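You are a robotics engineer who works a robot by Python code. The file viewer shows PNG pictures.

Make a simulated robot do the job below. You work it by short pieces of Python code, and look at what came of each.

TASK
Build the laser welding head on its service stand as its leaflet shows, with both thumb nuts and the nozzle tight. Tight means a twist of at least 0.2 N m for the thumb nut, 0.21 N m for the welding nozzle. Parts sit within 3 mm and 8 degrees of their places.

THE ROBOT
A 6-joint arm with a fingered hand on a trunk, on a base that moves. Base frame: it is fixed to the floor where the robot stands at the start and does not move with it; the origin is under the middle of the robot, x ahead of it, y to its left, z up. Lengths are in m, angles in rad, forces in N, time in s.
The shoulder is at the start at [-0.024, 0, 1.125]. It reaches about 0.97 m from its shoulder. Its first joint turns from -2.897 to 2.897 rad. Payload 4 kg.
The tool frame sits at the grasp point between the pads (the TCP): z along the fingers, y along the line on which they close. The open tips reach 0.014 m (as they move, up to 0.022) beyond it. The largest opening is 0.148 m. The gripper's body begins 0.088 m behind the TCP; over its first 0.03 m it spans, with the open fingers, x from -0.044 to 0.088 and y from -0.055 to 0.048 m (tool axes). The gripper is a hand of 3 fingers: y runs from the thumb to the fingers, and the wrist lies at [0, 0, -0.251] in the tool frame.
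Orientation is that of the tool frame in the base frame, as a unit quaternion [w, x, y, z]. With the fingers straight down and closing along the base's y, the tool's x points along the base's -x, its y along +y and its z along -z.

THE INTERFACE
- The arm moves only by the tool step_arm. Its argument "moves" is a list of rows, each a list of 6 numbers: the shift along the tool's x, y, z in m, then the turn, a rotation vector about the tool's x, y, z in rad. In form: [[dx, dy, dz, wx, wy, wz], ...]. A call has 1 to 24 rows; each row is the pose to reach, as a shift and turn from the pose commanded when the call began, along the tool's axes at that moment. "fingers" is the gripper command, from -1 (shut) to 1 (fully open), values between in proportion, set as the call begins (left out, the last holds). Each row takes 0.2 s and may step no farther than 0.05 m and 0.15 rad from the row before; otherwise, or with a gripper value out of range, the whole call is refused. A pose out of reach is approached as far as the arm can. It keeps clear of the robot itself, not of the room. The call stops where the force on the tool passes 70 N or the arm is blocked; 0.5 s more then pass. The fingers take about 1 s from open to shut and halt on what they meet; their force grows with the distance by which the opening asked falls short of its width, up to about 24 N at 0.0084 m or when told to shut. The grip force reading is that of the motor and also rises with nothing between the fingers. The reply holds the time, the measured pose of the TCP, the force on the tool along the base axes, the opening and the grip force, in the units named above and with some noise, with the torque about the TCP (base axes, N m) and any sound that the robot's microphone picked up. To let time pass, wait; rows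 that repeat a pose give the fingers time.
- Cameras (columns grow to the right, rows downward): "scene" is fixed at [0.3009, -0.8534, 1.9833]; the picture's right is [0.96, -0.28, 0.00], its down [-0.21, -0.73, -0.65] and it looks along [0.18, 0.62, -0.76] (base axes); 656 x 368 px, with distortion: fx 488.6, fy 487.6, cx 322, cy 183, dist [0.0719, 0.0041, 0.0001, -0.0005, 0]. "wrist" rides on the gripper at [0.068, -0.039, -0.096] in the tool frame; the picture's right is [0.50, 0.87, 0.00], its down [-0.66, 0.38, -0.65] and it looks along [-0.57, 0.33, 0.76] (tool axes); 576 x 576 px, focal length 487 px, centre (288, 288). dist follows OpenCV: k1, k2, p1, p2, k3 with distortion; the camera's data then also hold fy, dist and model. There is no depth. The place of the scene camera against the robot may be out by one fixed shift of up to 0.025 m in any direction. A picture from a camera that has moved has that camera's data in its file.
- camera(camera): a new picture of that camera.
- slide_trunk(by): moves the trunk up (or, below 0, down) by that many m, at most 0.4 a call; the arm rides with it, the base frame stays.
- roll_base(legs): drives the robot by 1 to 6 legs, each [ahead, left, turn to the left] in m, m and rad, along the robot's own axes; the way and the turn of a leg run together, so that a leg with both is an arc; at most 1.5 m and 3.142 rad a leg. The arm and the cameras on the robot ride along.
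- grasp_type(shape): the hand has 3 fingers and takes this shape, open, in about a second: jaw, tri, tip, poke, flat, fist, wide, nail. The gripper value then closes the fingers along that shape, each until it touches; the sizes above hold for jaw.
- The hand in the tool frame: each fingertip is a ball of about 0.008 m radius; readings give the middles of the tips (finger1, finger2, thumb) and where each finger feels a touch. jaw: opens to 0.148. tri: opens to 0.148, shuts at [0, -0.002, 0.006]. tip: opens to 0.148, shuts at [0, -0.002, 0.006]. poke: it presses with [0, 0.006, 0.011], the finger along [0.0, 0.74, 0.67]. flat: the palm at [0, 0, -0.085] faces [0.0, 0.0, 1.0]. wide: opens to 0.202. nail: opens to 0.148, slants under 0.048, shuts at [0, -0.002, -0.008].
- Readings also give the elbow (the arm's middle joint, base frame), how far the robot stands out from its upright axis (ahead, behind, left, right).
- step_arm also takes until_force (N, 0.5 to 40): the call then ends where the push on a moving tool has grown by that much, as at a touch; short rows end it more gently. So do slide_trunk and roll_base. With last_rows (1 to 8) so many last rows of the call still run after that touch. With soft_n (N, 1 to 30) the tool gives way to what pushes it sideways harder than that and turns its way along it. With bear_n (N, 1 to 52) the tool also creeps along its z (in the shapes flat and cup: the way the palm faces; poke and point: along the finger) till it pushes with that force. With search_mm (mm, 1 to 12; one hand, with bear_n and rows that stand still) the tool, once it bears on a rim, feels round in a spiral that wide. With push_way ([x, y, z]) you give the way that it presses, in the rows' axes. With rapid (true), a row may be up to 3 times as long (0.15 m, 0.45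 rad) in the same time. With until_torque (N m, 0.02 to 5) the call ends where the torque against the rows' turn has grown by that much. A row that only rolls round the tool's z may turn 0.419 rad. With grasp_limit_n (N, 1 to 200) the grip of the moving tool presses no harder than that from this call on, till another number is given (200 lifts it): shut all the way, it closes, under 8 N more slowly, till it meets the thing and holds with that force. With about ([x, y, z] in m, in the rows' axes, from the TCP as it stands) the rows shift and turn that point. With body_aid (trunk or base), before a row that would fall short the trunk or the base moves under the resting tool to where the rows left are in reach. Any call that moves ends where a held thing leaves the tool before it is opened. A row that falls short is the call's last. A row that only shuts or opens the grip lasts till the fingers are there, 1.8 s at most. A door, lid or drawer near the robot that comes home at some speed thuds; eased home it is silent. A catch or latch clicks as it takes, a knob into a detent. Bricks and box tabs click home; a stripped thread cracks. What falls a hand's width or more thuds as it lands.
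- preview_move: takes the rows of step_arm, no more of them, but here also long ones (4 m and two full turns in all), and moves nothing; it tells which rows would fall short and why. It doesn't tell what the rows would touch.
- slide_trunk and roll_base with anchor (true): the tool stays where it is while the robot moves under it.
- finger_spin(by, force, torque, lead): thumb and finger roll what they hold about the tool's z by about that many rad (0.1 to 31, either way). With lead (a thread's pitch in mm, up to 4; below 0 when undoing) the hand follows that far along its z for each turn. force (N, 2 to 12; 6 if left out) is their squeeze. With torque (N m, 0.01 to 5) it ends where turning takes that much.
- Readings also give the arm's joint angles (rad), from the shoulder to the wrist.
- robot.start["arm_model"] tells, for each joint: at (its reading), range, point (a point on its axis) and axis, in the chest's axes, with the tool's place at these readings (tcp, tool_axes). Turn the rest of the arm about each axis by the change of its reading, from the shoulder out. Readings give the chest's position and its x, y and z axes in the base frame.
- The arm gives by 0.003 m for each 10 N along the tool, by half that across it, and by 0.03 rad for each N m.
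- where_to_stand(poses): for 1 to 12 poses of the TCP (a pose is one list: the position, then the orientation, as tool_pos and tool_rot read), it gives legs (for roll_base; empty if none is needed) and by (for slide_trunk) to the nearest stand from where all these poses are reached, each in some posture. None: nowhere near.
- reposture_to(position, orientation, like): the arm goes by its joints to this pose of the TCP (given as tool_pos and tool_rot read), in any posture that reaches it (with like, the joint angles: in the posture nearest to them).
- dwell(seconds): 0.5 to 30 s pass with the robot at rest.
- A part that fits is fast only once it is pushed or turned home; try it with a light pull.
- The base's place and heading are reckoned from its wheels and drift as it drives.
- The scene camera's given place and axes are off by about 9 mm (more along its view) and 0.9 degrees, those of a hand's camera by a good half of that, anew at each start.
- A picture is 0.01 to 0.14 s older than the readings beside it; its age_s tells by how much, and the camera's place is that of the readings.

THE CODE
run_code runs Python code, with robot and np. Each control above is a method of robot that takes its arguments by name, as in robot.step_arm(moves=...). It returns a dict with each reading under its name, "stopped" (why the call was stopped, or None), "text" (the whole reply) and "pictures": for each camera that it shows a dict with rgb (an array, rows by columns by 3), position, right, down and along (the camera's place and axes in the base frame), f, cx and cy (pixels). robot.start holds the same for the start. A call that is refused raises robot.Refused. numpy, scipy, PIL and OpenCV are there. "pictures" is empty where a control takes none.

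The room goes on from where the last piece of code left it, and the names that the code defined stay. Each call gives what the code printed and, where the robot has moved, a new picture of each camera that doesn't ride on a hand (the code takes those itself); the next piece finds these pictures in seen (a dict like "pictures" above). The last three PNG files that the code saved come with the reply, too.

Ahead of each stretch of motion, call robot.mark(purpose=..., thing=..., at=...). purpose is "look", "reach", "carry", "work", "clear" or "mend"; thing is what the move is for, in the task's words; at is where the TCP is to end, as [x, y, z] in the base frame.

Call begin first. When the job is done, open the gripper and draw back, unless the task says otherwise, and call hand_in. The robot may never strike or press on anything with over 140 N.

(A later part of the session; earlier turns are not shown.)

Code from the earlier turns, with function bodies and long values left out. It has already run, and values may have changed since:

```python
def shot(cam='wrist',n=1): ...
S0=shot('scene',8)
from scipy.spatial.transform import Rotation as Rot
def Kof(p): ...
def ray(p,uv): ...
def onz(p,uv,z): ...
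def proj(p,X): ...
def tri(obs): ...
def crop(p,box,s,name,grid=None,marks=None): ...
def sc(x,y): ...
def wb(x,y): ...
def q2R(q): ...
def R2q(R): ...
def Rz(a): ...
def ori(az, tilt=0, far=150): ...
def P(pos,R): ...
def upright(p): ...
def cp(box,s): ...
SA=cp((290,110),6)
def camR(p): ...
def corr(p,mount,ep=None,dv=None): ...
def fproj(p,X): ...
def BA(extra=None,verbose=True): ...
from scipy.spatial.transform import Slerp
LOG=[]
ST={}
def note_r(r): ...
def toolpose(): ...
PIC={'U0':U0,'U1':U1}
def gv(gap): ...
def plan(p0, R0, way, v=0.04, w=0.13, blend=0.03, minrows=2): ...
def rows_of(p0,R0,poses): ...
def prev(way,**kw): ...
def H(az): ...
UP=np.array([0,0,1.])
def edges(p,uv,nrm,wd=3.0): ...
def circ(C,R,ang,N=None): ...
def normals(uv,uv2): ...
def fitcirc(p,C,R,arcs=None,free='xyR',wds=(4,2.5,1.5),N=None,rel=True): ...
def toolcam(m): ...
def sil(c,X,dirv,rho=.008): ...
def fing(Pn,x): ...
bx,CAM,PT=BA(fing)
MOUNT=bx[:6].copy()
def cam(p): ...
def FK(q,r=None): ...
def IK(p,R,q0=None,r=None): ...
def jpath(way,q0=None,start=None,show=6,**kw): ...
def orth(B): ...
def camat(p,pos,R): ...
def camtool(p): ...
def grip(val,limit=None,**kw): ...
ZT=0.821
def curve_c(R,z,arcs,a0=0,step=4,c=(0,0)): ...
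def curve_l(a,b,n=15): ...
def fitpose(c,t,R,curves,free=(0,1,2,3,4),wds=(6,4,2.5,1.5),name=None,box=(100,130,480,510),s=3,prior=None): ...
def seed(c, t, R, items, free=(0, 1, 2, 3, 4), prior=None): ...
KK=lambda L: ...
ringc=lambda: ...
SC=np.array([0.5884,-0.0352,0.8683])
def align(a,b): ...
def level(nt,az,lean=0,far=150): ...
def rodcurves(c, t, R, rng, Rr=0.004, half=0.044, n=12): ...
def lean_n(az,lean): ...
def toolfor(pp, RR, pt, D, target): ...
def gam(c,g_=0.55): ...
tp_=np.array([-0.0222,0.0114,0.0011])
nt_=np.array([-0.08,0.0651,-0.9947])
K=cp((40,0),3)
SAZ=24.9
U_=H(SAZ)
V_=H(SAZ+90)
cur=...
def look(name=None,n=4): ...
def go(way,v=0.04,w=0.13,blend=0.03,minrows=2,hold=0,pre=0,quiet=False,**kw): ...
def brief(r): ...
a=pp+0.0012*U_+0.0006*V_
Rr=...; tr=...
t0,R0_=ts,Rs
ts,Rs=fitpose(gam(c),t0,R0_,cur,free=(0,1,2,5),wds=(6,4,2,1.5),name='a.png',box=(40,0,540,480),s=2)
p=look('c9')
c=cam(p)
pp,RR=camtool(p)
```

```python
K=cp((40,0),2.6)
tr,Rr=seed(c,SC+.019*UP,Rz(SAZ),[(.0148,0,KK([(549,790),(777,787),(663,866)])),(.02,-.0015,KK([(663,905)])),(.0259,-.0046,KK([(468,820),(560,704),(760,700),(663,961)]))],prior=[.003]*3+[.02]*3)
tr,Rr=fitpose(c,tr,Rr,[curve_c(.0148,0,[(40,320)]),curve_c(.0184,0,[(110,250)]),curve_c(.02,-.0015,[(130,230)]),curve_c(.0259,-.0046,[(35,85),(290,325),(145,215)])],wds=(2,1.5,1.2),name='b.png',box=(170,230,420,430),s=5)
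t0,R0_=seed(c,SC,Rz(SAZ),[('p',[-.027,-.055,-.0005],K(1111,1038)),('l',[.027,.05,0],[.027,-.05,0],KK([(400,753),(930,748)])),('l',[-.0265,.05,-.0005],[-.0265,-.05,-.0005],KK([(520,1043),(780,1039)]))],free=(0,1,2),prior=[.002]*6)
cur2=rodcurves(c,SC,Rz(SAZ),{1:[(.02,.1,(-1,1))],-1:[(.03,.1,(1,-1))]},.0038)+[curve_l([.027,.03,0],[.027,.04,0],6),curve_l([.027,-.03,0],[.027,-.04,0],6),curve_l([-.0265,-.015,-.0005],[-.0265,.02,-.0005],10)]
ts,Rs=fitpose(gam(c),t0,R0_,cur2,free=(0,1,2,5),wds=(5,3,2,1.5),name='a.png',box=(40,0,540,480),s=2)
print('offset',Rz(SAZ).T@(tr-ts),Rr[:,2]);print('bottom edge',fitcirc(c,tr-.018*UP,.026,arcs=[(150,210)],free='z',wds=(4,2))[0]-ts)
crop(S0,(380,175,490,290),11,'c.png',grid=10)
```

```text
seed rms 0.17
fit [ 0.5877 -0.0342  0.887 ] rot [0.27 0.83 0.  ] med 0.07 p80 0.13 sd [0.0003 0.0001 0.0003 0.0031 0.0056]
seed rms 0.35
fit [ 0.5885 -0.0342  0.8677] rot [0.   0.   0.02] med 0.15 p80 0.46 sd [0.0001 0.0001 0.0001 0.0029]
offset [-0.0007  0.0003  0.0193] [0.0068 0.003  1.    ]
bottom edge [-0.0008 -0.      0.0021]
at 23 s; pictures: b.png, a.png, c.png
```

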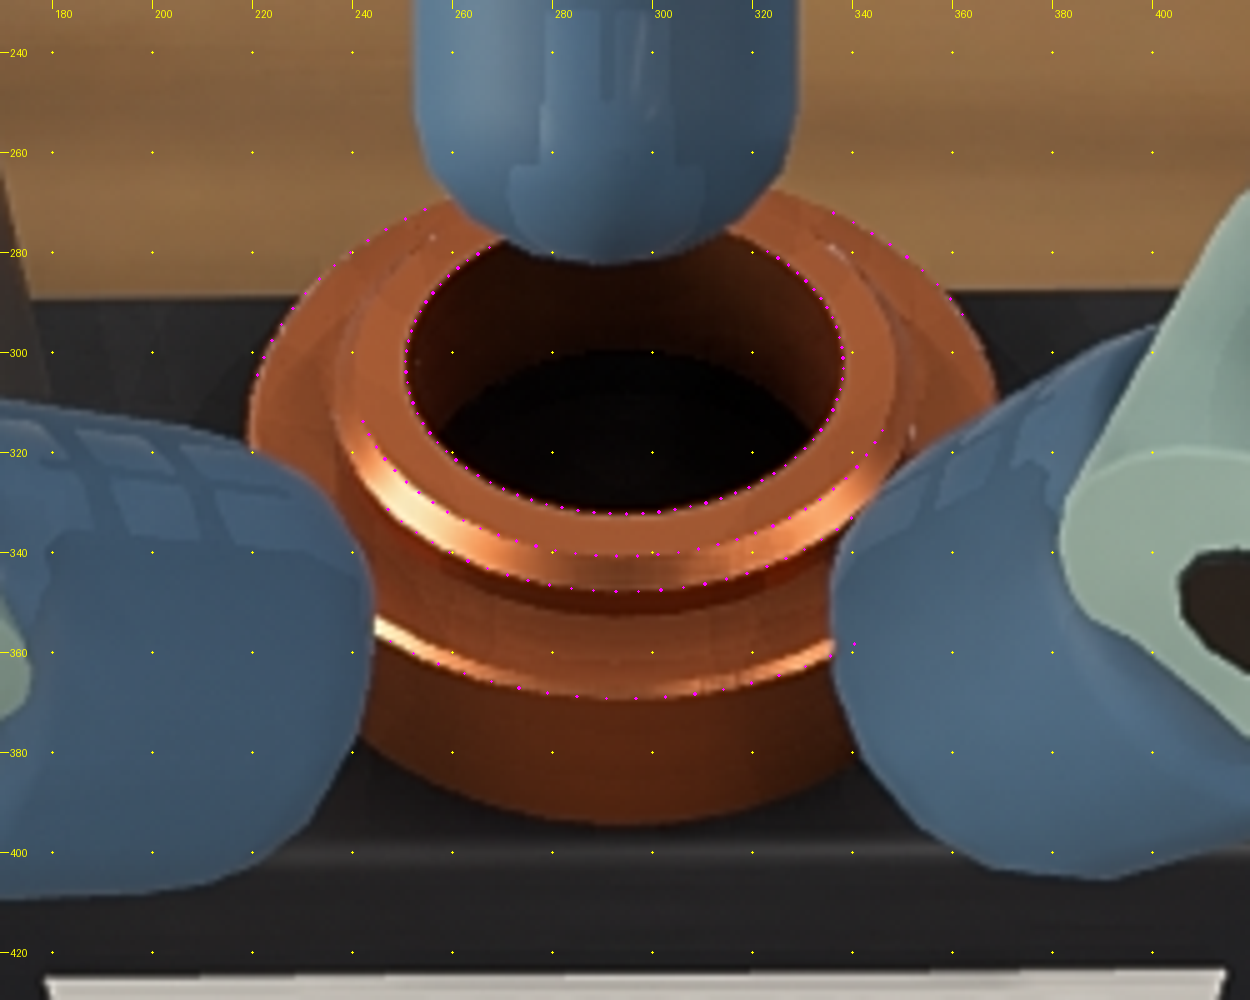

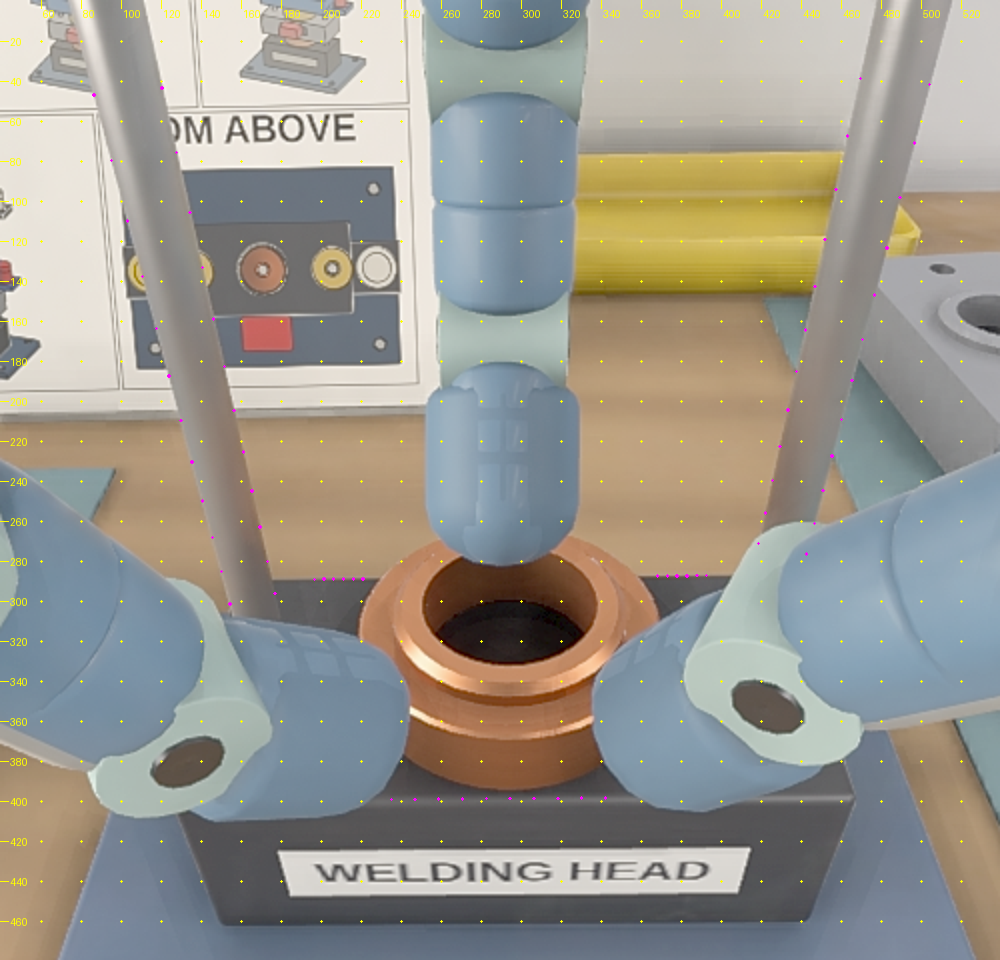

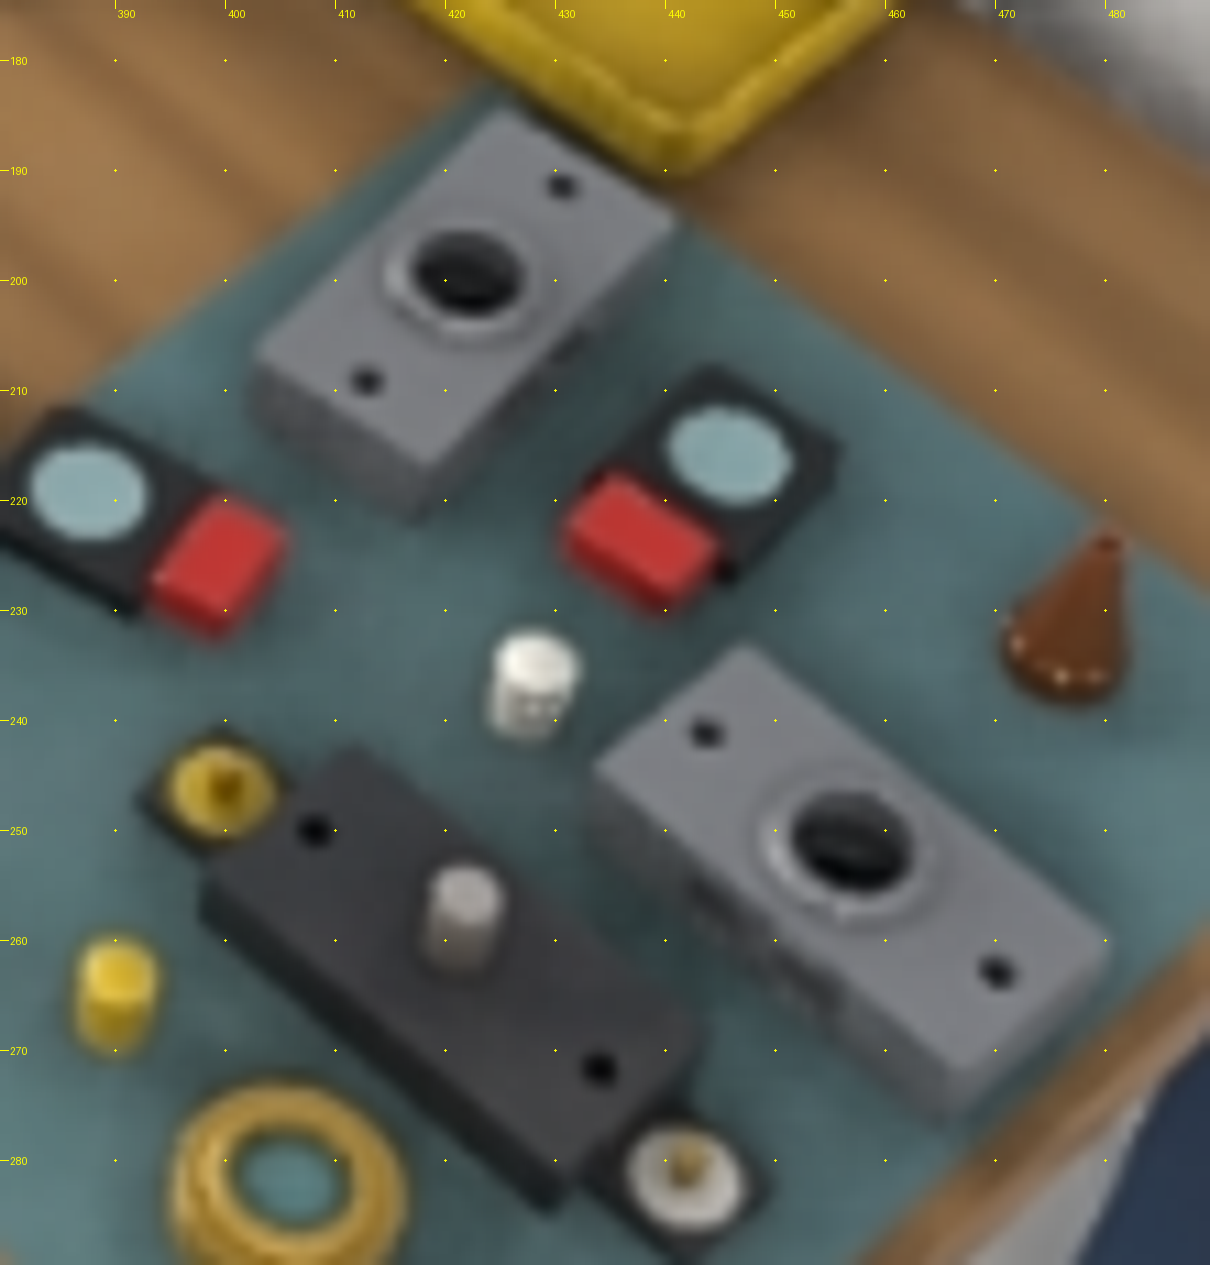

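```python
tcm=toolcam(MOUNT)
def onfinger(uv,azf,off):
    e=H(azf);nn=H(azf+90);s=np.sign(nn@tcm['position']);v=ray(tcm,uv);t=(s*off-nn@tcm['position'])/(nn@v);X=tcm['position']+t*v;return round(X@e,4),round(X[2],4)
print('f1 DIP r=.022',onfinger((131,380),30,.0095),'r=.009 DIP',onfinger((188,354),30,.0095),'PIP',onfinger((36,284),30,.0095))
print('th DIP r=.022',onfinger((429.5,355.5),270,.0095),'r=.010 DIP',onfinger((380.5,332),270,.0095),'PIP',onfinger((563,294),270,.0095))
SCAM=CAM['S'];K=cp((380,175),11)
for k,(uv,z) in {'g2h1':(K(707,734),.849),'g2h2':(K(996,972),.849),'g2c':(K(852,842),.8535),'k1':(K(314,830),.8433),'k2':(K(599,1068),.8433),'stud':(K(466,893),.863),'noz':(K(1065,655),.826),'gold':(K(290,1172),.843),'ycap':(K(118,970),.843),'bcap':(SA(800,1125),.843),'nut2':(SA(452,871),.835)}.items():
    PT[k]=onz(SCAM,uv,z);print(k,PT[k])
d=PT['g2h1']-PT['g2h2'];print(np.linalg.norm(d),np.degrees(np.arctan2(d[1],d[0]))-90)
```

```text
f1 DIP r=.022 (np.float64(0.0377), np.float64(-0.0117)) r=.009 DIP (np.float64(0.0271), np.float64(-0.0117)) PIP (np.float64(0.0429), np.float64(-0.04))
th DIP r=.022 (np.float64(0.0324), np.float64(-0.0156)) r=.010 DIP (np.float64(0.0234), np.float64(-0.0161)) PIP (np.float64(0.0444), np.float64(-0.0392))
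g2h1 [ 0.8052 -0.2579  0.849 ]
g2h2 [ 0.8396 -0.3385  0.849 ]
g2c [ 0.8221 -0.2986  0.8535]
k1 [ 0.7051 -0.2522  0.8433]
k2 [ 0.7421 -0.3324  0.8433]
stud [ 0.7249 -0.29    0.863 ]
noz [ 0.9115 -0.2495  0.826 ]
gold [ 0.6625 -0.3365  0.843 ]
ycap [ 0.645  -0.2747  0.843 ]
bcap [ 0.6848 -0.3897  0.843 ]
nut2 [ 0.5921 -0.2273  0.835 ]
0.08762144304151728 23.089003017076294
at 23 s; pictures: none, as the robot has not moved
```

```python
SC=np.array([0.5878,-0.0354,0.8682])
def handpts(rr):
    rr=np.broadcast_to(rr,3);P_=[];Rd=[];lab=[]
    for az,r_,nm in zip((30,150,270),rr,('f1','f2','th')):
        k=np.array([[r_,.006],[r_+.017-(r_-.01)*.25,-.014],[.044+(r_-.01)*.33,-.041],[.03,-.095]])
        for i in range(3):
            for t in np.linspace(0,1,5):
                q=k[i]+(k[i+1]-k[i])*t;P_.append(H(az)*q[0]+UP*q[1]);Rd.append(.0095+.002*min(1,i+t));lab.append(nm+str(i))
    for z in np.linspace(-.088,-.136,6):
        for x in np.linspace(-.044,.044,23):
            for y in(-.048,.048):P_.append([x,y,z]);Rd.append(0);lab.append('palm')
        for y in np.linspace(-.048,.048,25):
            for x in(-.044,.044):P_.append([x,y,z]);Rd.append(0);lab.append('palm')
    for x in np.linspace(-.04,.04,11):
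        for y in np.linspace(-.044,.044,12):P_.append([x,y,-.088]);Rd.append(0);lab.append('palm')
    for t in np.linspace(0,1,5):P_.append(np.array([.035,-.02,-.125])*(1-t)+t*np.array([.074,-.043,-.104]));Rd.append(.016);lab.append('cam')
    for z in np.linspace(-.15,-.25,8):P_.append([0,0,z]);Rd.append(.037 if z>-.19 else .05);lab.append('wrist')
    return np.array(P_,float),np.array(Rd),lab
def boxd(X,c,half,az):
    q=abs((X-c)@Rz(az))-half;return np.linalg.norm(np.maximum(q,0),axis=1)+np.minimum(q.max(1),0)
def cyld(X,c,R,z0,z1):
    q=np.stack([np.linalg.norm(X[:,:2]-c[:2],axis=1)-R,abs(X[:,2]-(z0+z1)/2)-(z1-z0)/2],1);return np.linalg.norm(np.maximum(q,0),axis=1)+np.minimum(q.max(1),0)
OB={'rodL':lambda X:cyld(X,SC+.044*V_,.004,.86,1.08),'rodR':lambda X:cyld(X,SC-.044*V_,.004,.86,1.08),
    'base':lambda X:boxd(X,SC-.024*UP,np.array([.027,.055,.024]),SAZ)}
lf=PT['leaf'];_ls=np.radians(25)
def leafd(X):
    n=-U_*np.cos(_ls)+UP*np.sin(_ls);e=U_*np.sin(_ls)+UP*np.cos(_ls);Q=X-lf;q=np.stack([abs(Q@V_-.19)-.19,abs(Q@e-.15)-.15,Q@n],1);return np.linalg.norm(np.maximum(q,0),axis=1)+np.minimum(q.max(1),0)
OB['leaf']=leafd
def clear(way,rr,start=None,extra=None,skip=(),**kw):
    p0,R0=start or ST['cmd'];ps=[(p0,R0)]+plan(p0,R0,way,**kw) if way else [(p0,R0)];P_,Rd,lab=handpts(rr);best={}
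    if extra is not None:P_=np.vstack([P_,extra]);Rd=np.concatenate([Rd,np.zeros(len(extra))]);lab=lab+['part']*len(extra)
    dense=[ps[0]]
    for (a0,B0),(a1,B1) in zip(ps[:-1],ps[1:]):
        sl=Slerp([0,1],Rot.from_matrix([B0,B1]))
        dense+=[(a0+(a1-a0)*t,sl(t).as_matrix()) for t in(.25,.5,.75,1)]
    for i,(a,B) in enumerate(dense):
        X=a+P_@B.T
        for k,f in OB.items():
            if k in skip:continue
            d=f(X)-Rd;j=np.argmin(d)
            if k not in best or d[j]<best[k][0]:best[k]=(d[j],lab[j],i/4)
    print({k:(round(v[0]*1000),v[1],v[2]) for k,v in best.items() if v[0]<.05})
# leaflet's lean from its top corners
print(tri([(CAM['U1'],(745/2.5-.5+2,108/2.5-.5)),(CAM['S'],sc(873,298))]), tri([(CAM['U0'],(170+38/4-.5,10+12/4-.5)),(CAM['S'],sc(474,62))]))
AZ=23.1;Rg=ori(AZ,10.5);Cg=PT['g2c']*[1,1,0]
G=Cg+[0,0,ZT+0.0152]-0.0188*H(AZ);tg=G-0.006*Rg[:,2]
p0,R0=ST['cmd']
way=[(p0-0.06*U_+0.02*UP,R0),(SC*[1,1,0]-0.09*U_-0.14*V_+0.96*UP,Rg),(tg+0.075*UP-0.01*H(AZ),Rg)]
clear(way,.0565,blend=.05);jpath(way,blend=.05)
```

```text
(array([0.8593, 0.1112, 1.0885]), [array([-0.2, -0.3]), array([0. , 0.1])]) (array([0.6805, 0.4956, 1.084 ]), [array([0.2, 0.2]), array([-0. , -0.1])])
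{'rodL': (11, 'palm', 0.0), 'rodR': (19, 'palm', 0.0), 'base': (48, 'f20', 0.0)}
rows 14 bad 0 min|j5| 0.37 max step [0.11 0.08 0.   0.14 0.08 0.06 0.17] end [ 0.16  0.69  0.    1.44  0.18  0.74 -1.73]
at 23 s; pictures: none, as the robot has not moved
```

```python
_ls=np.radians(28.2)
def leafd(X):
    n=-U_*np.cos(_ls)+UP*np.sin(_ls);e=U_*np.sin(_ls)+UP*np.cos(_ls);Q=X-lf;q=np.stack([abs(Q@V_-.212)-.212,abs(Q@e-.151)-.151,Q@n],1);return np.linalg.norm(np.maximum(q,0),axis=1)+np.minimum(q.max(1),0)
OB['leaf']=leafd
def gr(r_): return gv(2*r_-0.016)
robot.mark(purpose='reach',thing='grey window housing',at=tg.tolist())
r=go(way,blend=.05,fingers=gr(.0565))
p=look('g1',6);c=cam(p);pp,RR=camtool(p)
crop(p,(0,0,576,576),2.5,'a.png',grid=20)
```

```text
t: 25.8 | tool_pos: [0.7944, -0.3125, 0.9182] | force: [0.6, 0.7, -0.3] | moment: [0.04, 0.05, 0.05] | finger_gap: 0.0961 | finger_force: 0.0 | fingertips: [[0.0484, 0.0286, 0.0056], [-0.0488, 0.0289, 0.0058], [0.0003, -0.0573, 0.0056]] | joint angles: [0.159, 0.689, 0.0, 1.429, 0.173, 0.747, -1.723]
  err mm [-0.3 -2.1  1.6] deg [-0.11  0.38 -0.18]
at 26 s; pictures: scene, a.png
```

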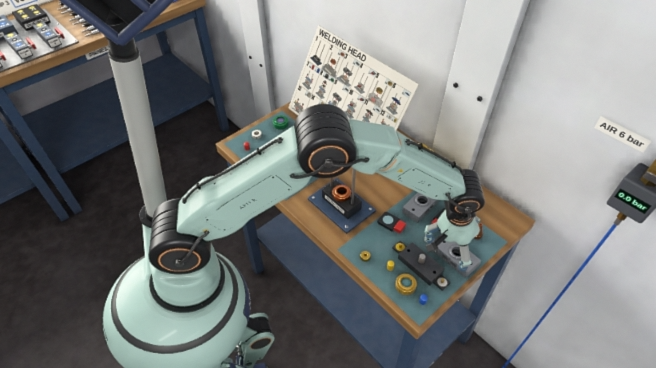

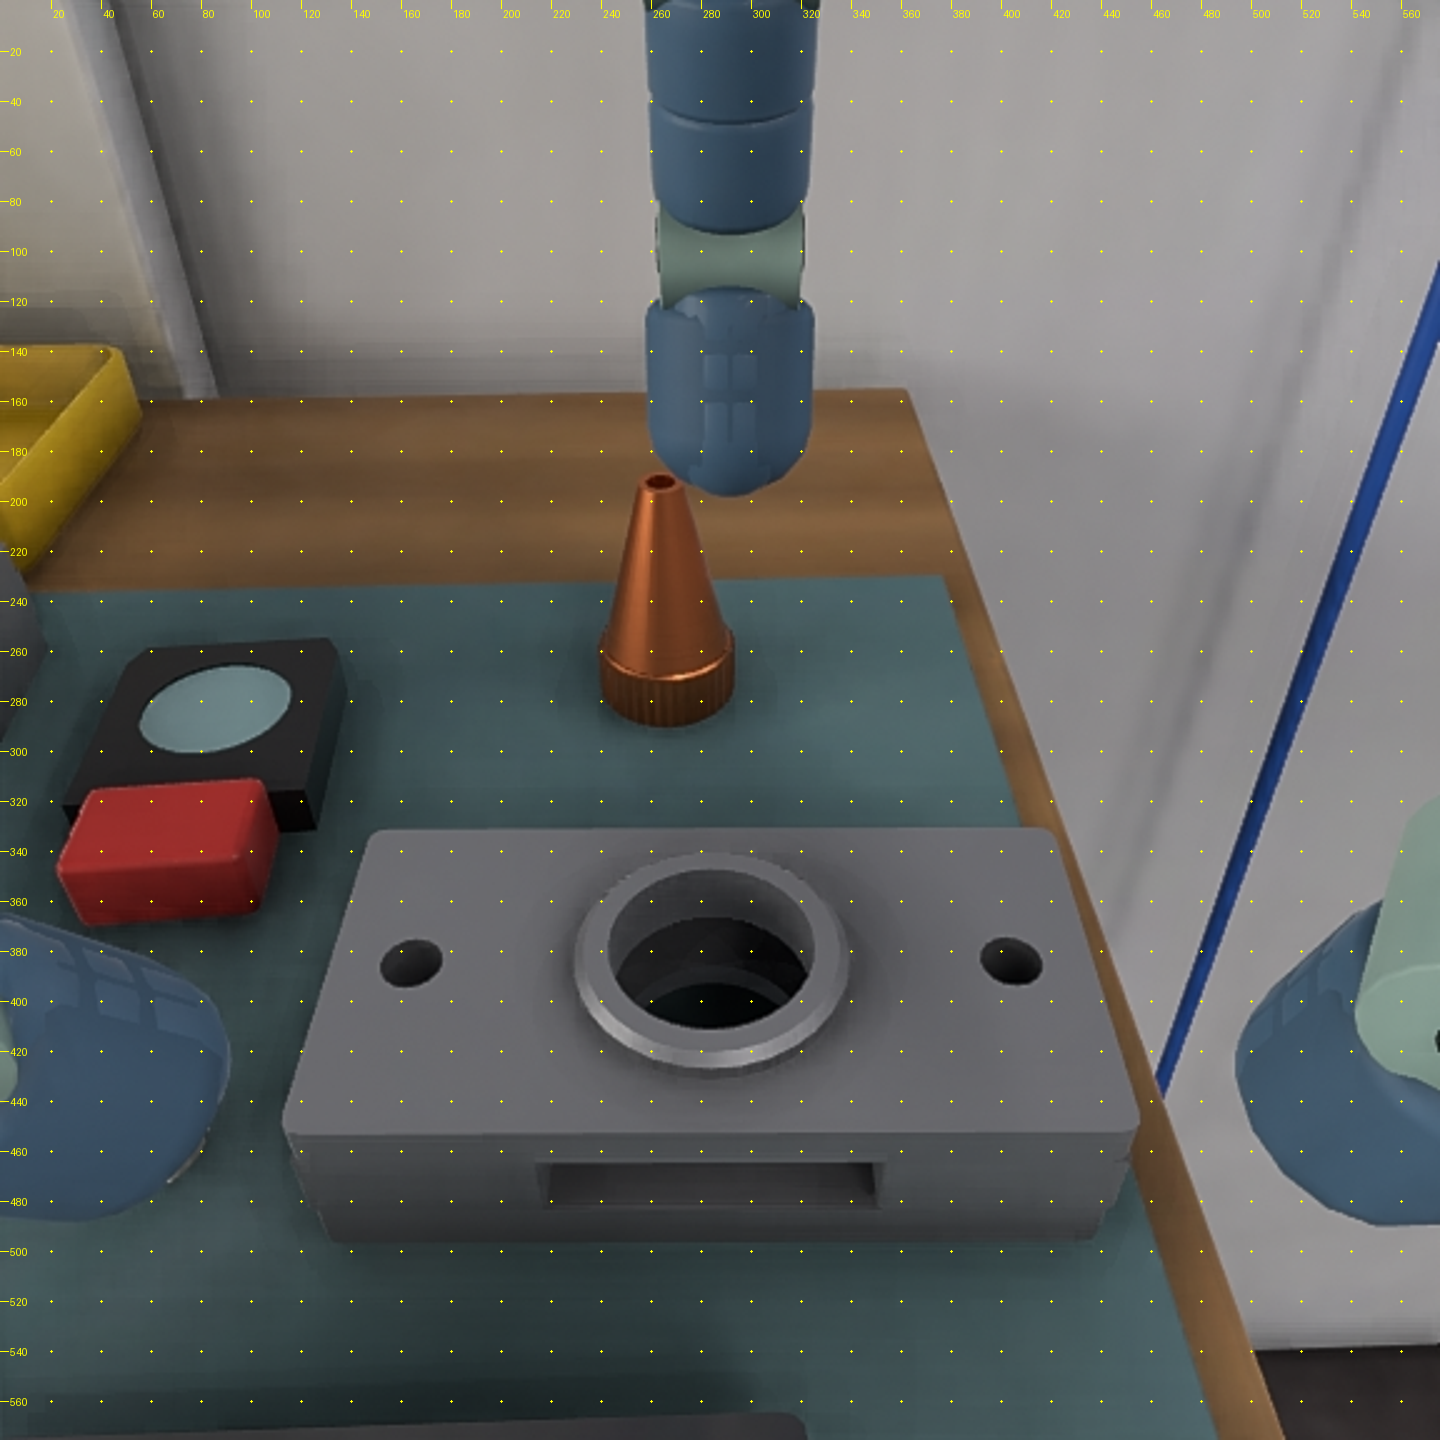

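```python
K=cp((0,0),2.5)
t0,R0_=seed(c,np.array([*PT['g2c'][:2],.849]),Rz(AZ),[('p',[0,.044,0],K(411,963)),('p',[0,-.044,0],K(1011,961)),(.0148,.004,KK([(608,948),(816,948),(712,869),(712,1029)]))],free=(0,1,2,5))
full=[(0,360)]
hous=lambda:[curve_c(.0148,.004,full),curve_c(.0044,0,full,step=12,c=(0,.044)),curve_c(.0044,0,full,step=12,c=(0,-.044)),curve_c(.02,.0025,[(130,230)])]
th_,Rh=fitpose(c,t0,R0_,hous(),free=(0,1,2,5),wds=(2.5,1.5,1.2),name='a.png',box=(90,310,480,520),s=4)
print('az',np.degrees(np.arctan2(Rh[1,0],Rh[0,0])))
print('hole',fitcirc(c,th_+Rh@[0,.044,0],.0044,free='xyR',wds=(2,1.2))[1])
loc=lambda X:(Rh.T@(X-th_)).round(4)
def onplane(c,uv,P0,N):
    v=ray(c,uv);return c['position']+v*((P0-c['position'])@N)/(v@N)
for q in [(712,829),(712,1133),(333,963),(1092,961)]:print('top',loc(onz(c,K(*q),th_[2])))
for q in [(712,1242),(536,1160),(886,1158),(541,1210),(880,1208),(550,1163),(875,1162)]:print('front',loc(onplane(c,K(*q),th_+Rh@[-.027,0,0],Rh[:,0])))
g=gam(c,.5);crop(g,(190,440,380,505),8,'b.png',grid=10)
crop(c,(0,240,160,380),9,'c.png',grid=10)
```

```text
seed rms 0.3
fit [ 0.8223 -0.2985  0.8513] rot [ 0.    0.   -0.02] med 0.09 p80 0.15 sd [0.0001 0.     0.0001 0.001 ]
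az 23.345218840410322
hole 0.004432953867140996
top [ 0.0277 -0.0001  0.    ]
top [-0.028  -0.0001  0.    ]
top [0.     0.0555 0.    ]
top [-0.0001 -0.0558  0.    ]
front [-0.027   0.     -0.0299]
front [-0.027   0.0234 -0.0079]
front [-0.027  -0.0233 -0.0077]
front [-0.027   0.024  -0.0208]
front [-0.027  -0.0236 -0.0206]
front [-0.027   0.0216 -0.0086]
front [-0.027  -0.0219 -0.0087]
at 26 s; pictures: a.png, b.png, c.png
```

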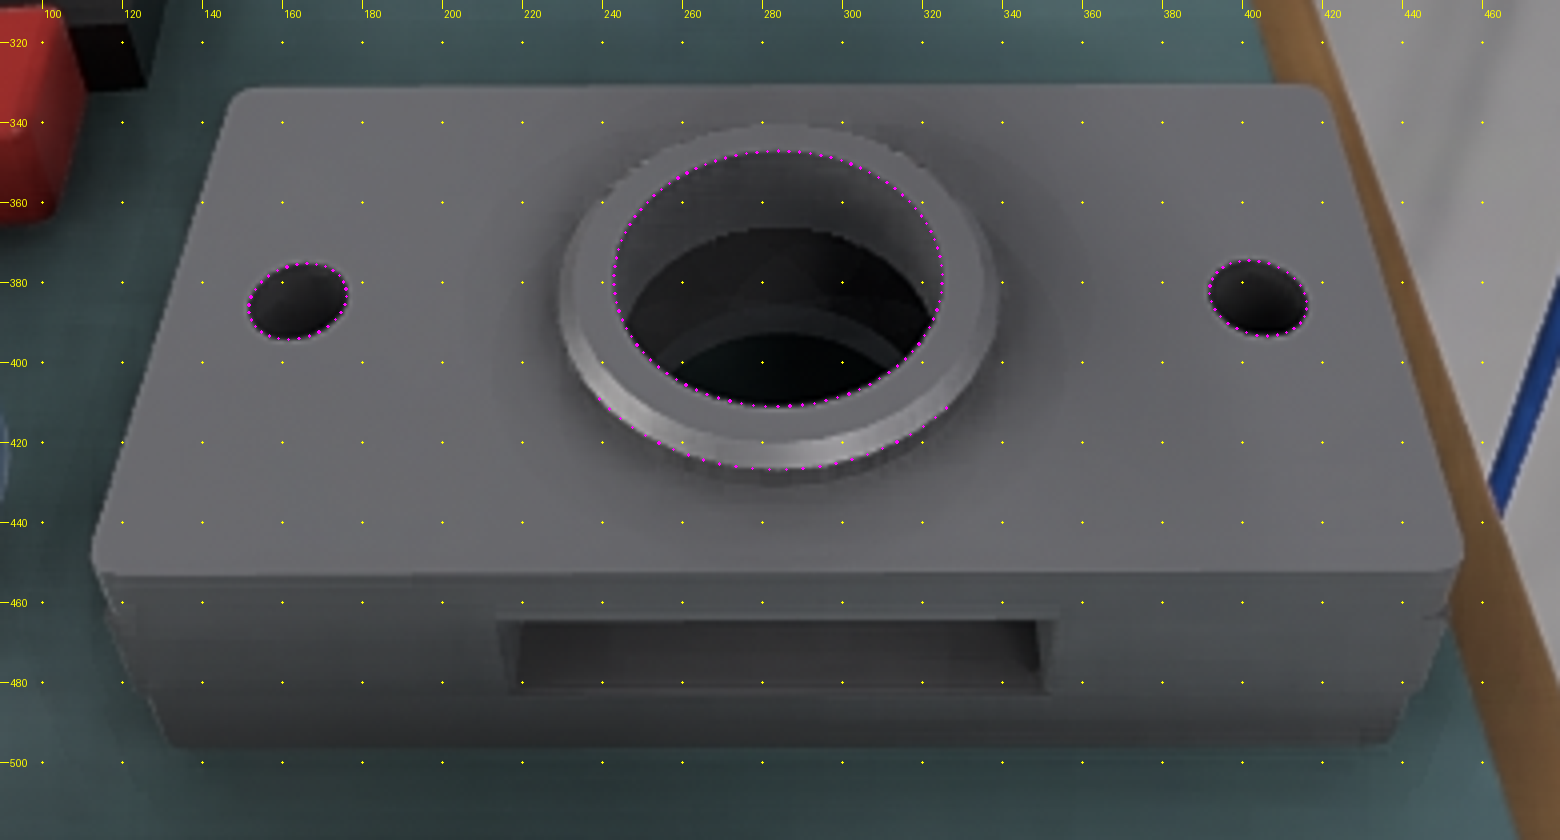

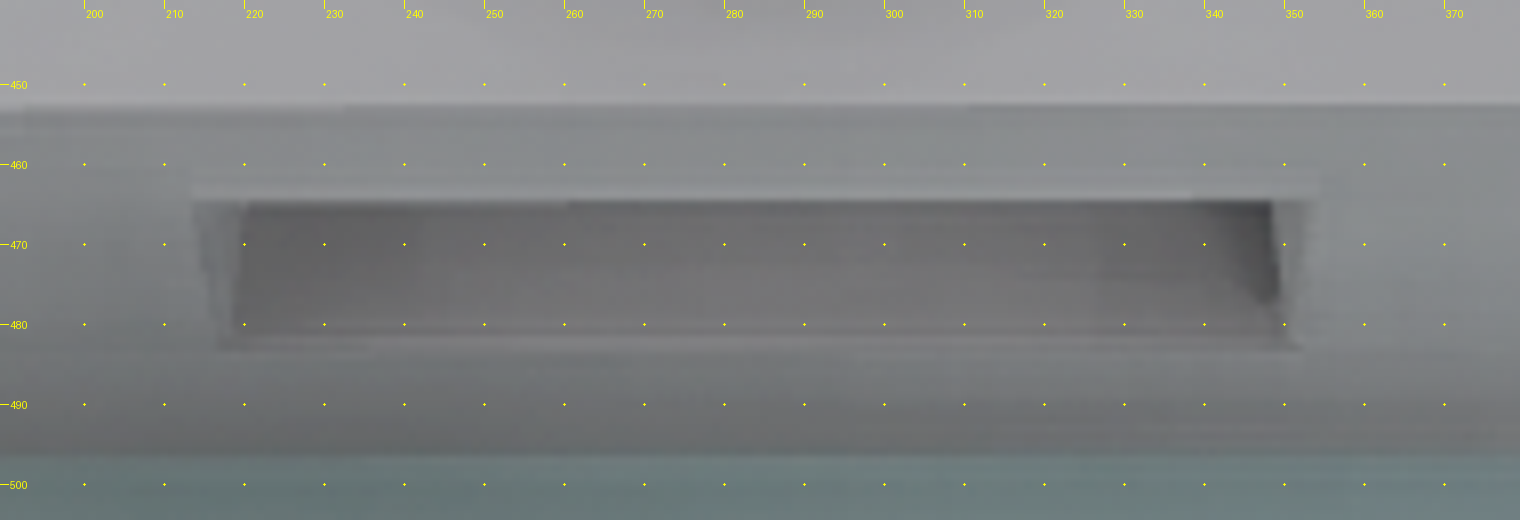

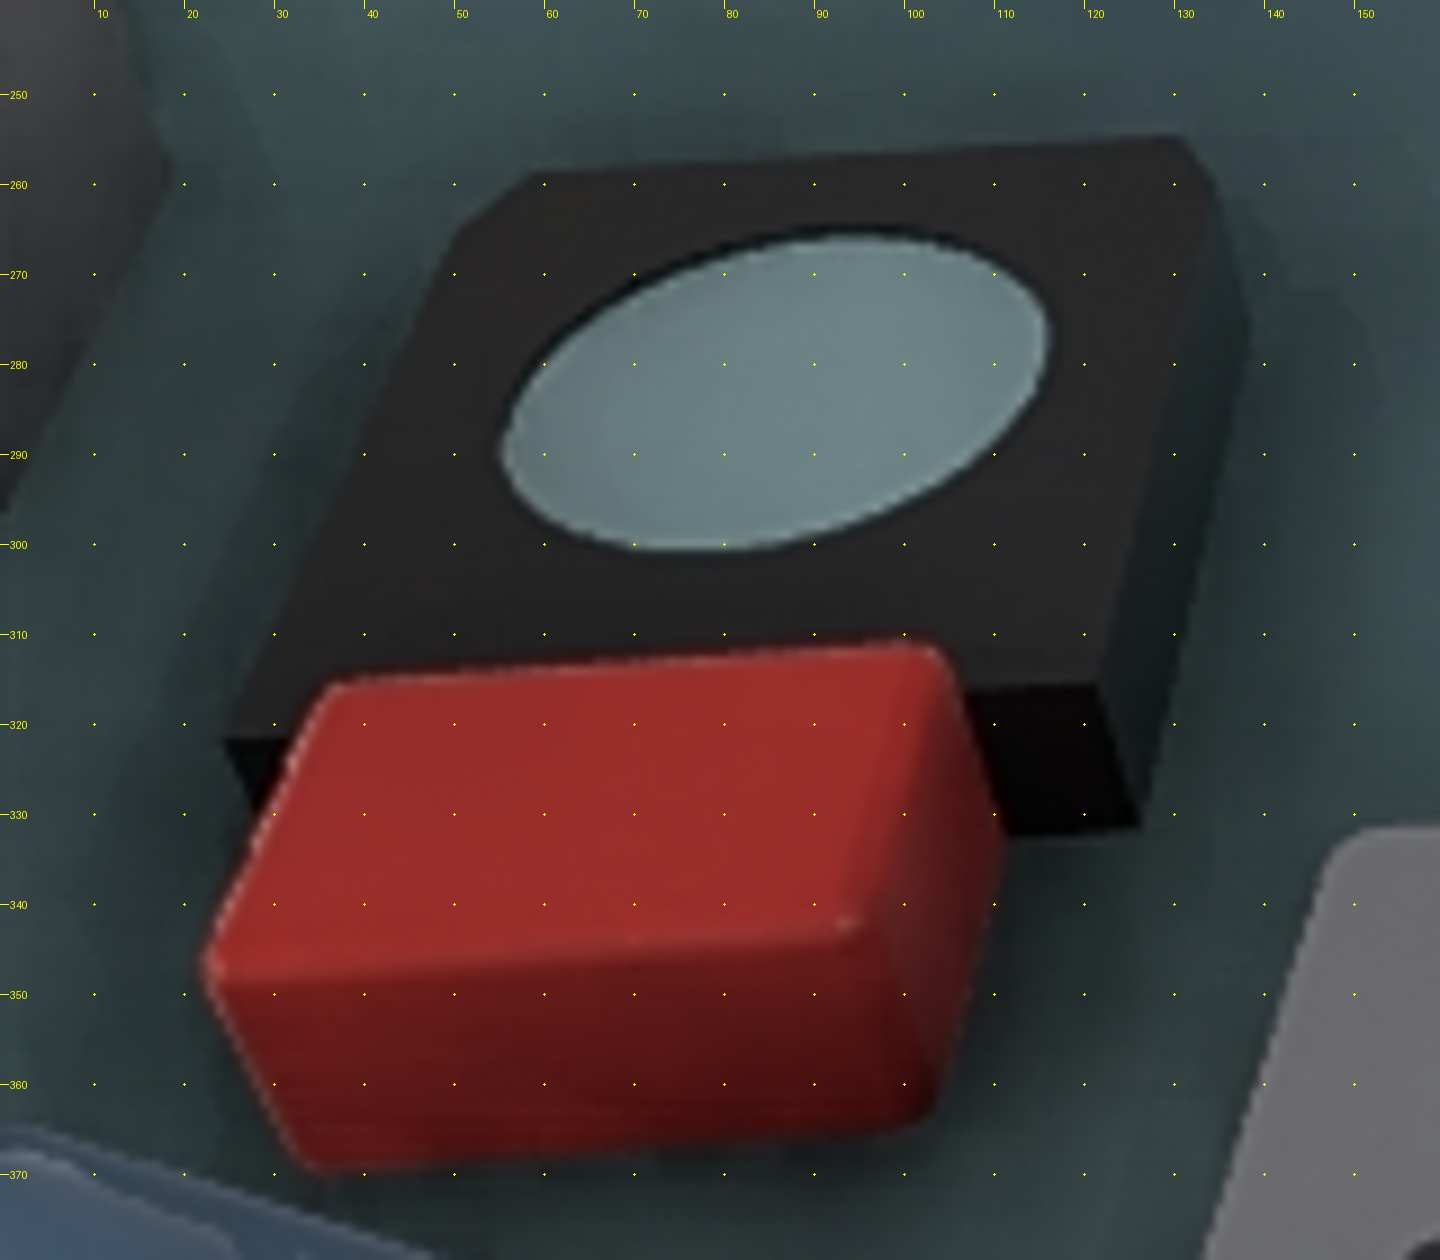

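```python
for q in [(0,1436),(400,1425),(790,1413)]:print('black back edge',loc(onz(c,K(*q),th_[2]-.006)))
print('th DIP r=.0573',onfinger((583,416),270,.0095))
print(loc(PT['k1']),loc(PT['k2']),loc(PT['whitecap']))
crop(c,(440,340,576,510),7,'a.png',grid=10)
crop(c,(0,340,136,510),7,'b.png',grid=10)
```

```text
black back edge [-0.0613  0.0787 -0.006 ]
black back edge [-0.0604  0.0346 -0.006 ]
black back edge [-0.0593 -0.0088 -0.006 ]
th DIP r=.0573 (np.float64(0.0562), np.float64(-0.0175))
[-0.0893  0.0889 -0.008 ] [-0.087   0.0007 -0.008 ] [-0.0111  0.0869 -0.008 ]
at 26 s; pictures: a.png, b.png
```

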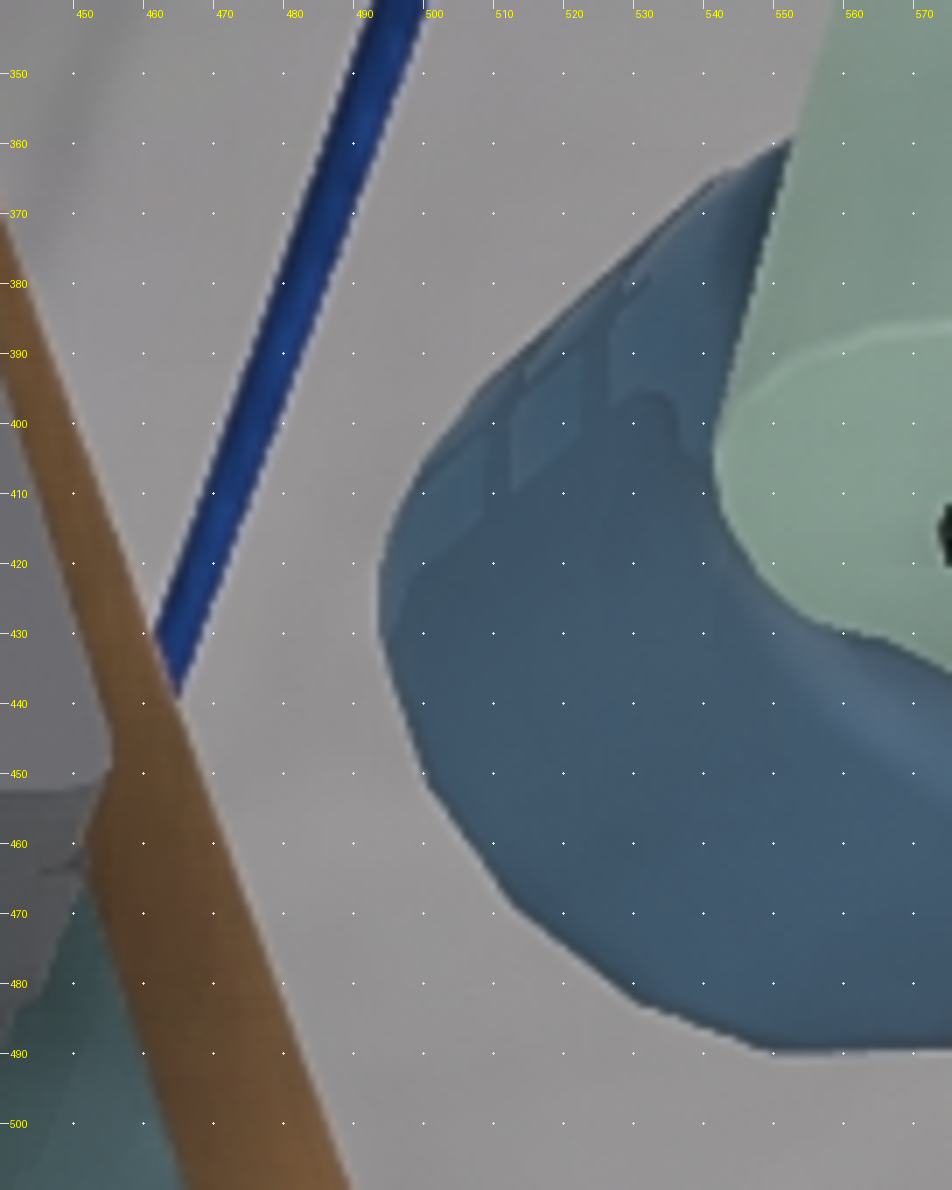

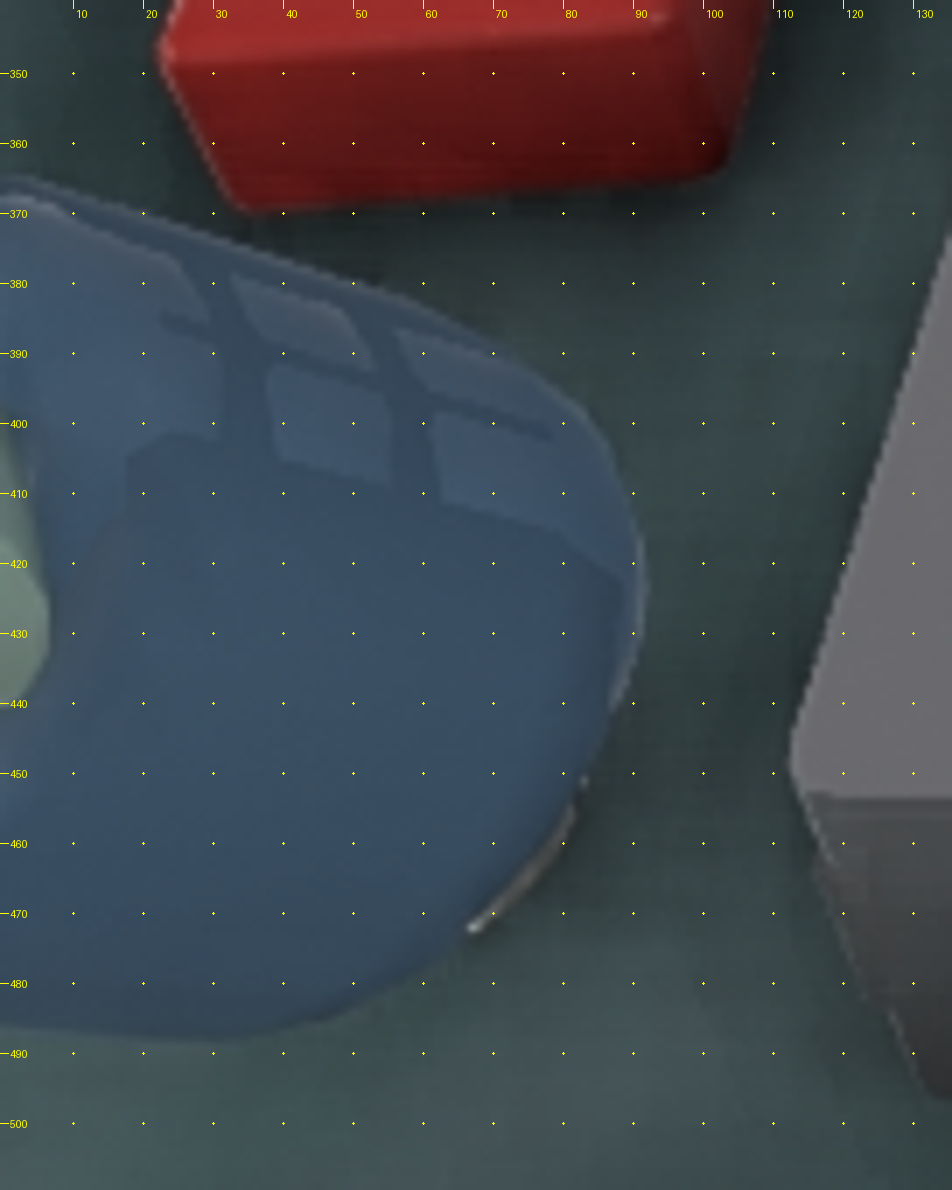

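```python
def azof(R): return np.degrees(np.arctan2(R[1,0],R[0,0]))
def grasp_pose(top,az,tilt,off,hG):
    R=ori(az,tilt);G=top+hG*UP-off*H(az);return G-0.006*R[:,2],R
AZ=azof(Rh);tg,Rg=grasp_pose(th_,AZ,11,.0168,-.028+.0098+.0054)
r=go([(tg+0.032*UP,Rg)],v=0.022)
rel=lambda p,a,B:(camtool(p)[1].T@(a-camtool(p)[0]),camtool(p)[1].T@B)
def carry(pic_old,a,B,pic_new):
    # pose a,B seen in pic_old, assumed fixed in the hand -> pose in pic_new
    t_,R_=rel(pic_old,a,B);p_,Q=camtool(pic_new);return p_+Q@t_,Q@R_
p=look('g2');c=cam(p)
th_,Rh=fitpose(c,th_,Rh,hous(),free=(0,1,2,5),wds=(7,4,2.5,1.5),name='a.png',box=(0,100,576,520),s=2.4)
print(azof(Rh))
```

```text
t: 27.1 | tool_pos: [0.8063, -0.3041, 0.8751] | force: [0.0, 0.7, 0.0] | moment: [0.0, 0.01, 0.02] | finger_gap: 0.0961 | finger_force: 0.0 | fingertips: [[0.0484, 0.0286, 0.0056], [-0.0488, 0.0289, 0.0058], [0.0003, -0.0573, 0.0056]] | joint angles: [0.143, 0.775, 0.0, 1.407, 0.194, 0.667, -1.744]
  err mm [ 0.5  2.3 -1.8] deg [ 0.02 -0.24  0.18]
fit [ 0.8236 -0.2964  0.8496] rot [ 0.    0.   -0.11] med 0.12 p80 0.21 sd [0.0001 0.     0.0001 0.001 ]
23.238586172931157
at 27 s; pictures: scene, a.png
```

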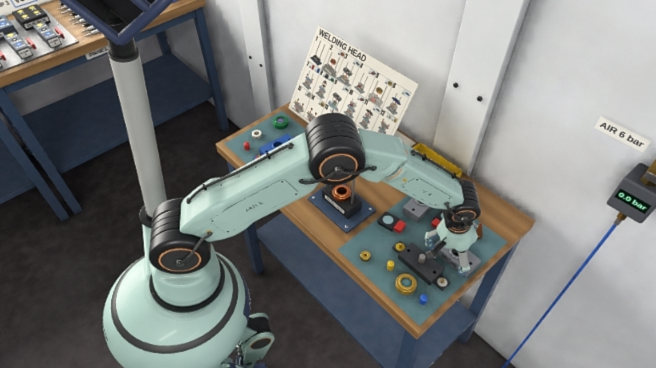

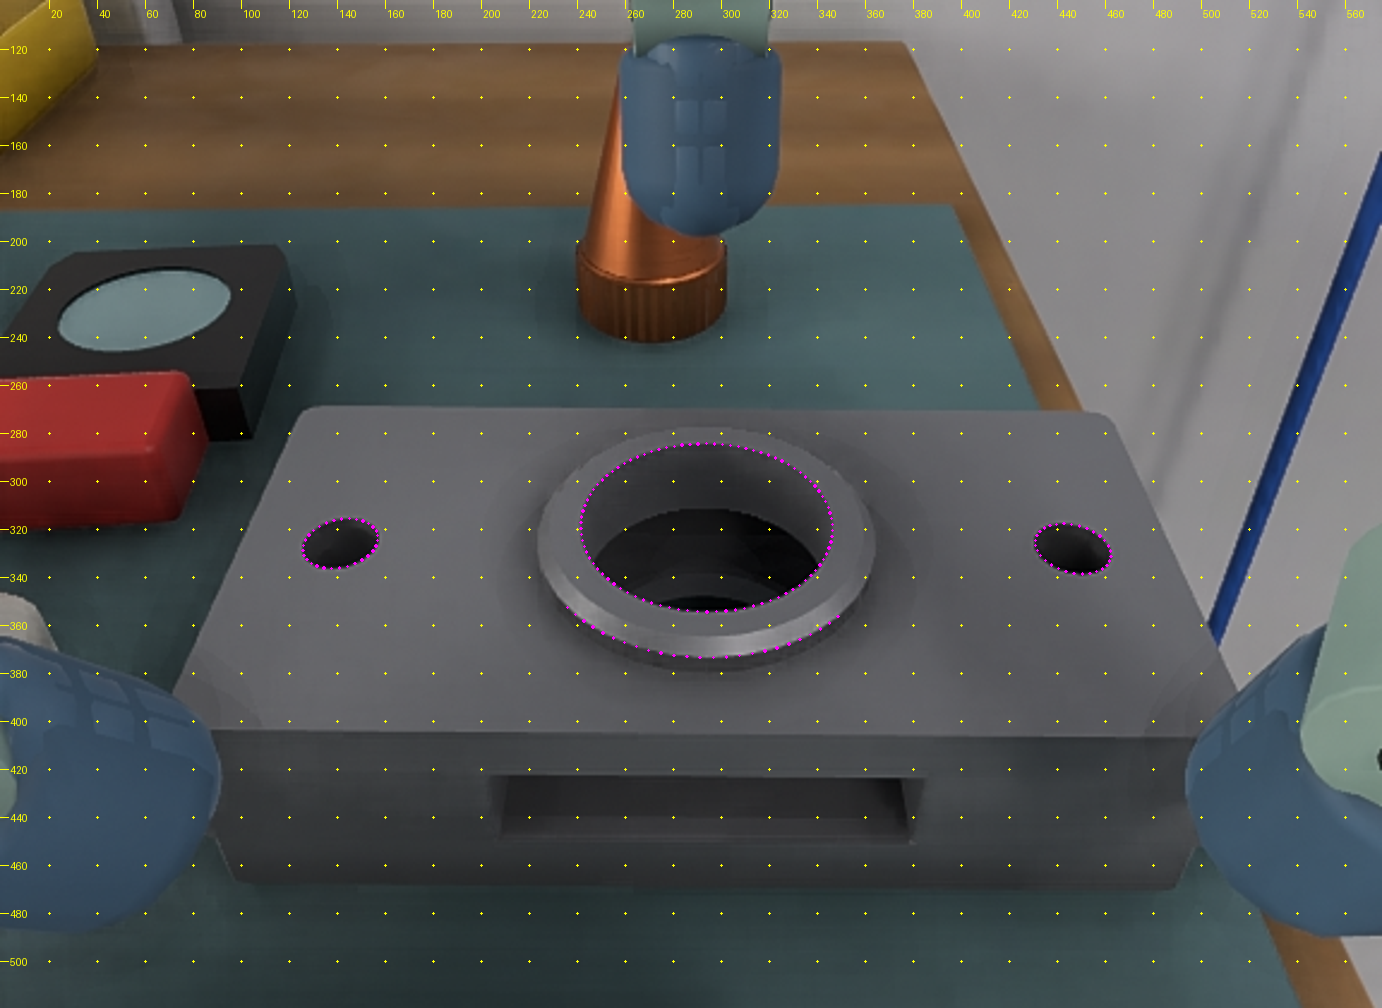

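```python
AZ=azof(Rh);tg,Rg=grasp_pose(th_,AZ,11,.0168,-.028+.0098+.0054)
r=go([(tg-0.003*UP,Rg)],v=0.007,until_force=3)
def grip(val,limit=None,n=1,**kw):
    if limit: kw['grasp_limit_n']=limit
    r=robot.step_arm(moves=[[0]*6]*n,fingers=val,**kw);note_r(r);brief(r);return r
if ST['cmd'][0][2]<tg[2]+0.004:
    r=grip(-1,14,n=3)
p=look('g3');c=cam(p)
th_,Rh=fitpose(c,th_,Rh,hous(),free=(0,1,2,3,4,5),wds=(7,4,2.5,1.5),name='a.png',box=(0,100,576,520),s=2.4)
print(Rh[:,2],azof(Rh))
```

```text
t: 29.3 | tool_pos: [0.8077, -0.3044, 0.8434] | force: [0.6, 0.2, 0.5] | moment: [0.01, 0.0, 0.01] | finger_gap: 0.0967 | finger_force: 0.1 | fingertips: [[0.0484, 0.0286, 0.0056], [-0.0488, 0.0289, 0.0058], [0.0008, -0.0557, 0.0058]] | touch: [[0.0533, 0.0251, 0.0152], -, -] | joint angles: [0.143, 0.834, 0.0, 1.391, 0.208, 0.623, -1.758] | stopped in row 7: the force on the tool changed by as much as was asked; the commanded pose now lies on the row's line, as far along as the tool got
  err mm [ 0.7 -1.1  3.8] deg [-0.06 -0.31  0.28]
t: 31.6 | tool_pos: [0.807, -0.3034, 0.8431] | force: [-1.7, -0.3, 0.1] | mean force: [-0.53, -0.05, -0.05] | moment: [0.02, 0.04, 0.02] | finger_gap: 0.0576 | finger_force: 9.9 | fingertips: [[0.0266, 0.0159, 0.007], [-0.0477, 0.0281, 0.0063], [0.0007, -0.0315, 0.0061]] | touch: [[0.0219, 0.0176, 0.0081], [-0.0422, 0.0239, 0.005], [-0.0058, -0.0286, 0.0067]] | joint angles: [0.143, 0.836, 0.0, 1.388, 0.204, 0.637, -1.754]
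fit [ 0.8262 -0.2964  0.8495] rot [-0.1   0.1   1.14] med 0.11 p80 0.22 sd [0.0001 0.0001 0.0001 0.0013 0.0019 0.0023]
[0.0008 0.0023 1.    ] 24.37625573890518
at 32 s; pictures: scene, a.png
```

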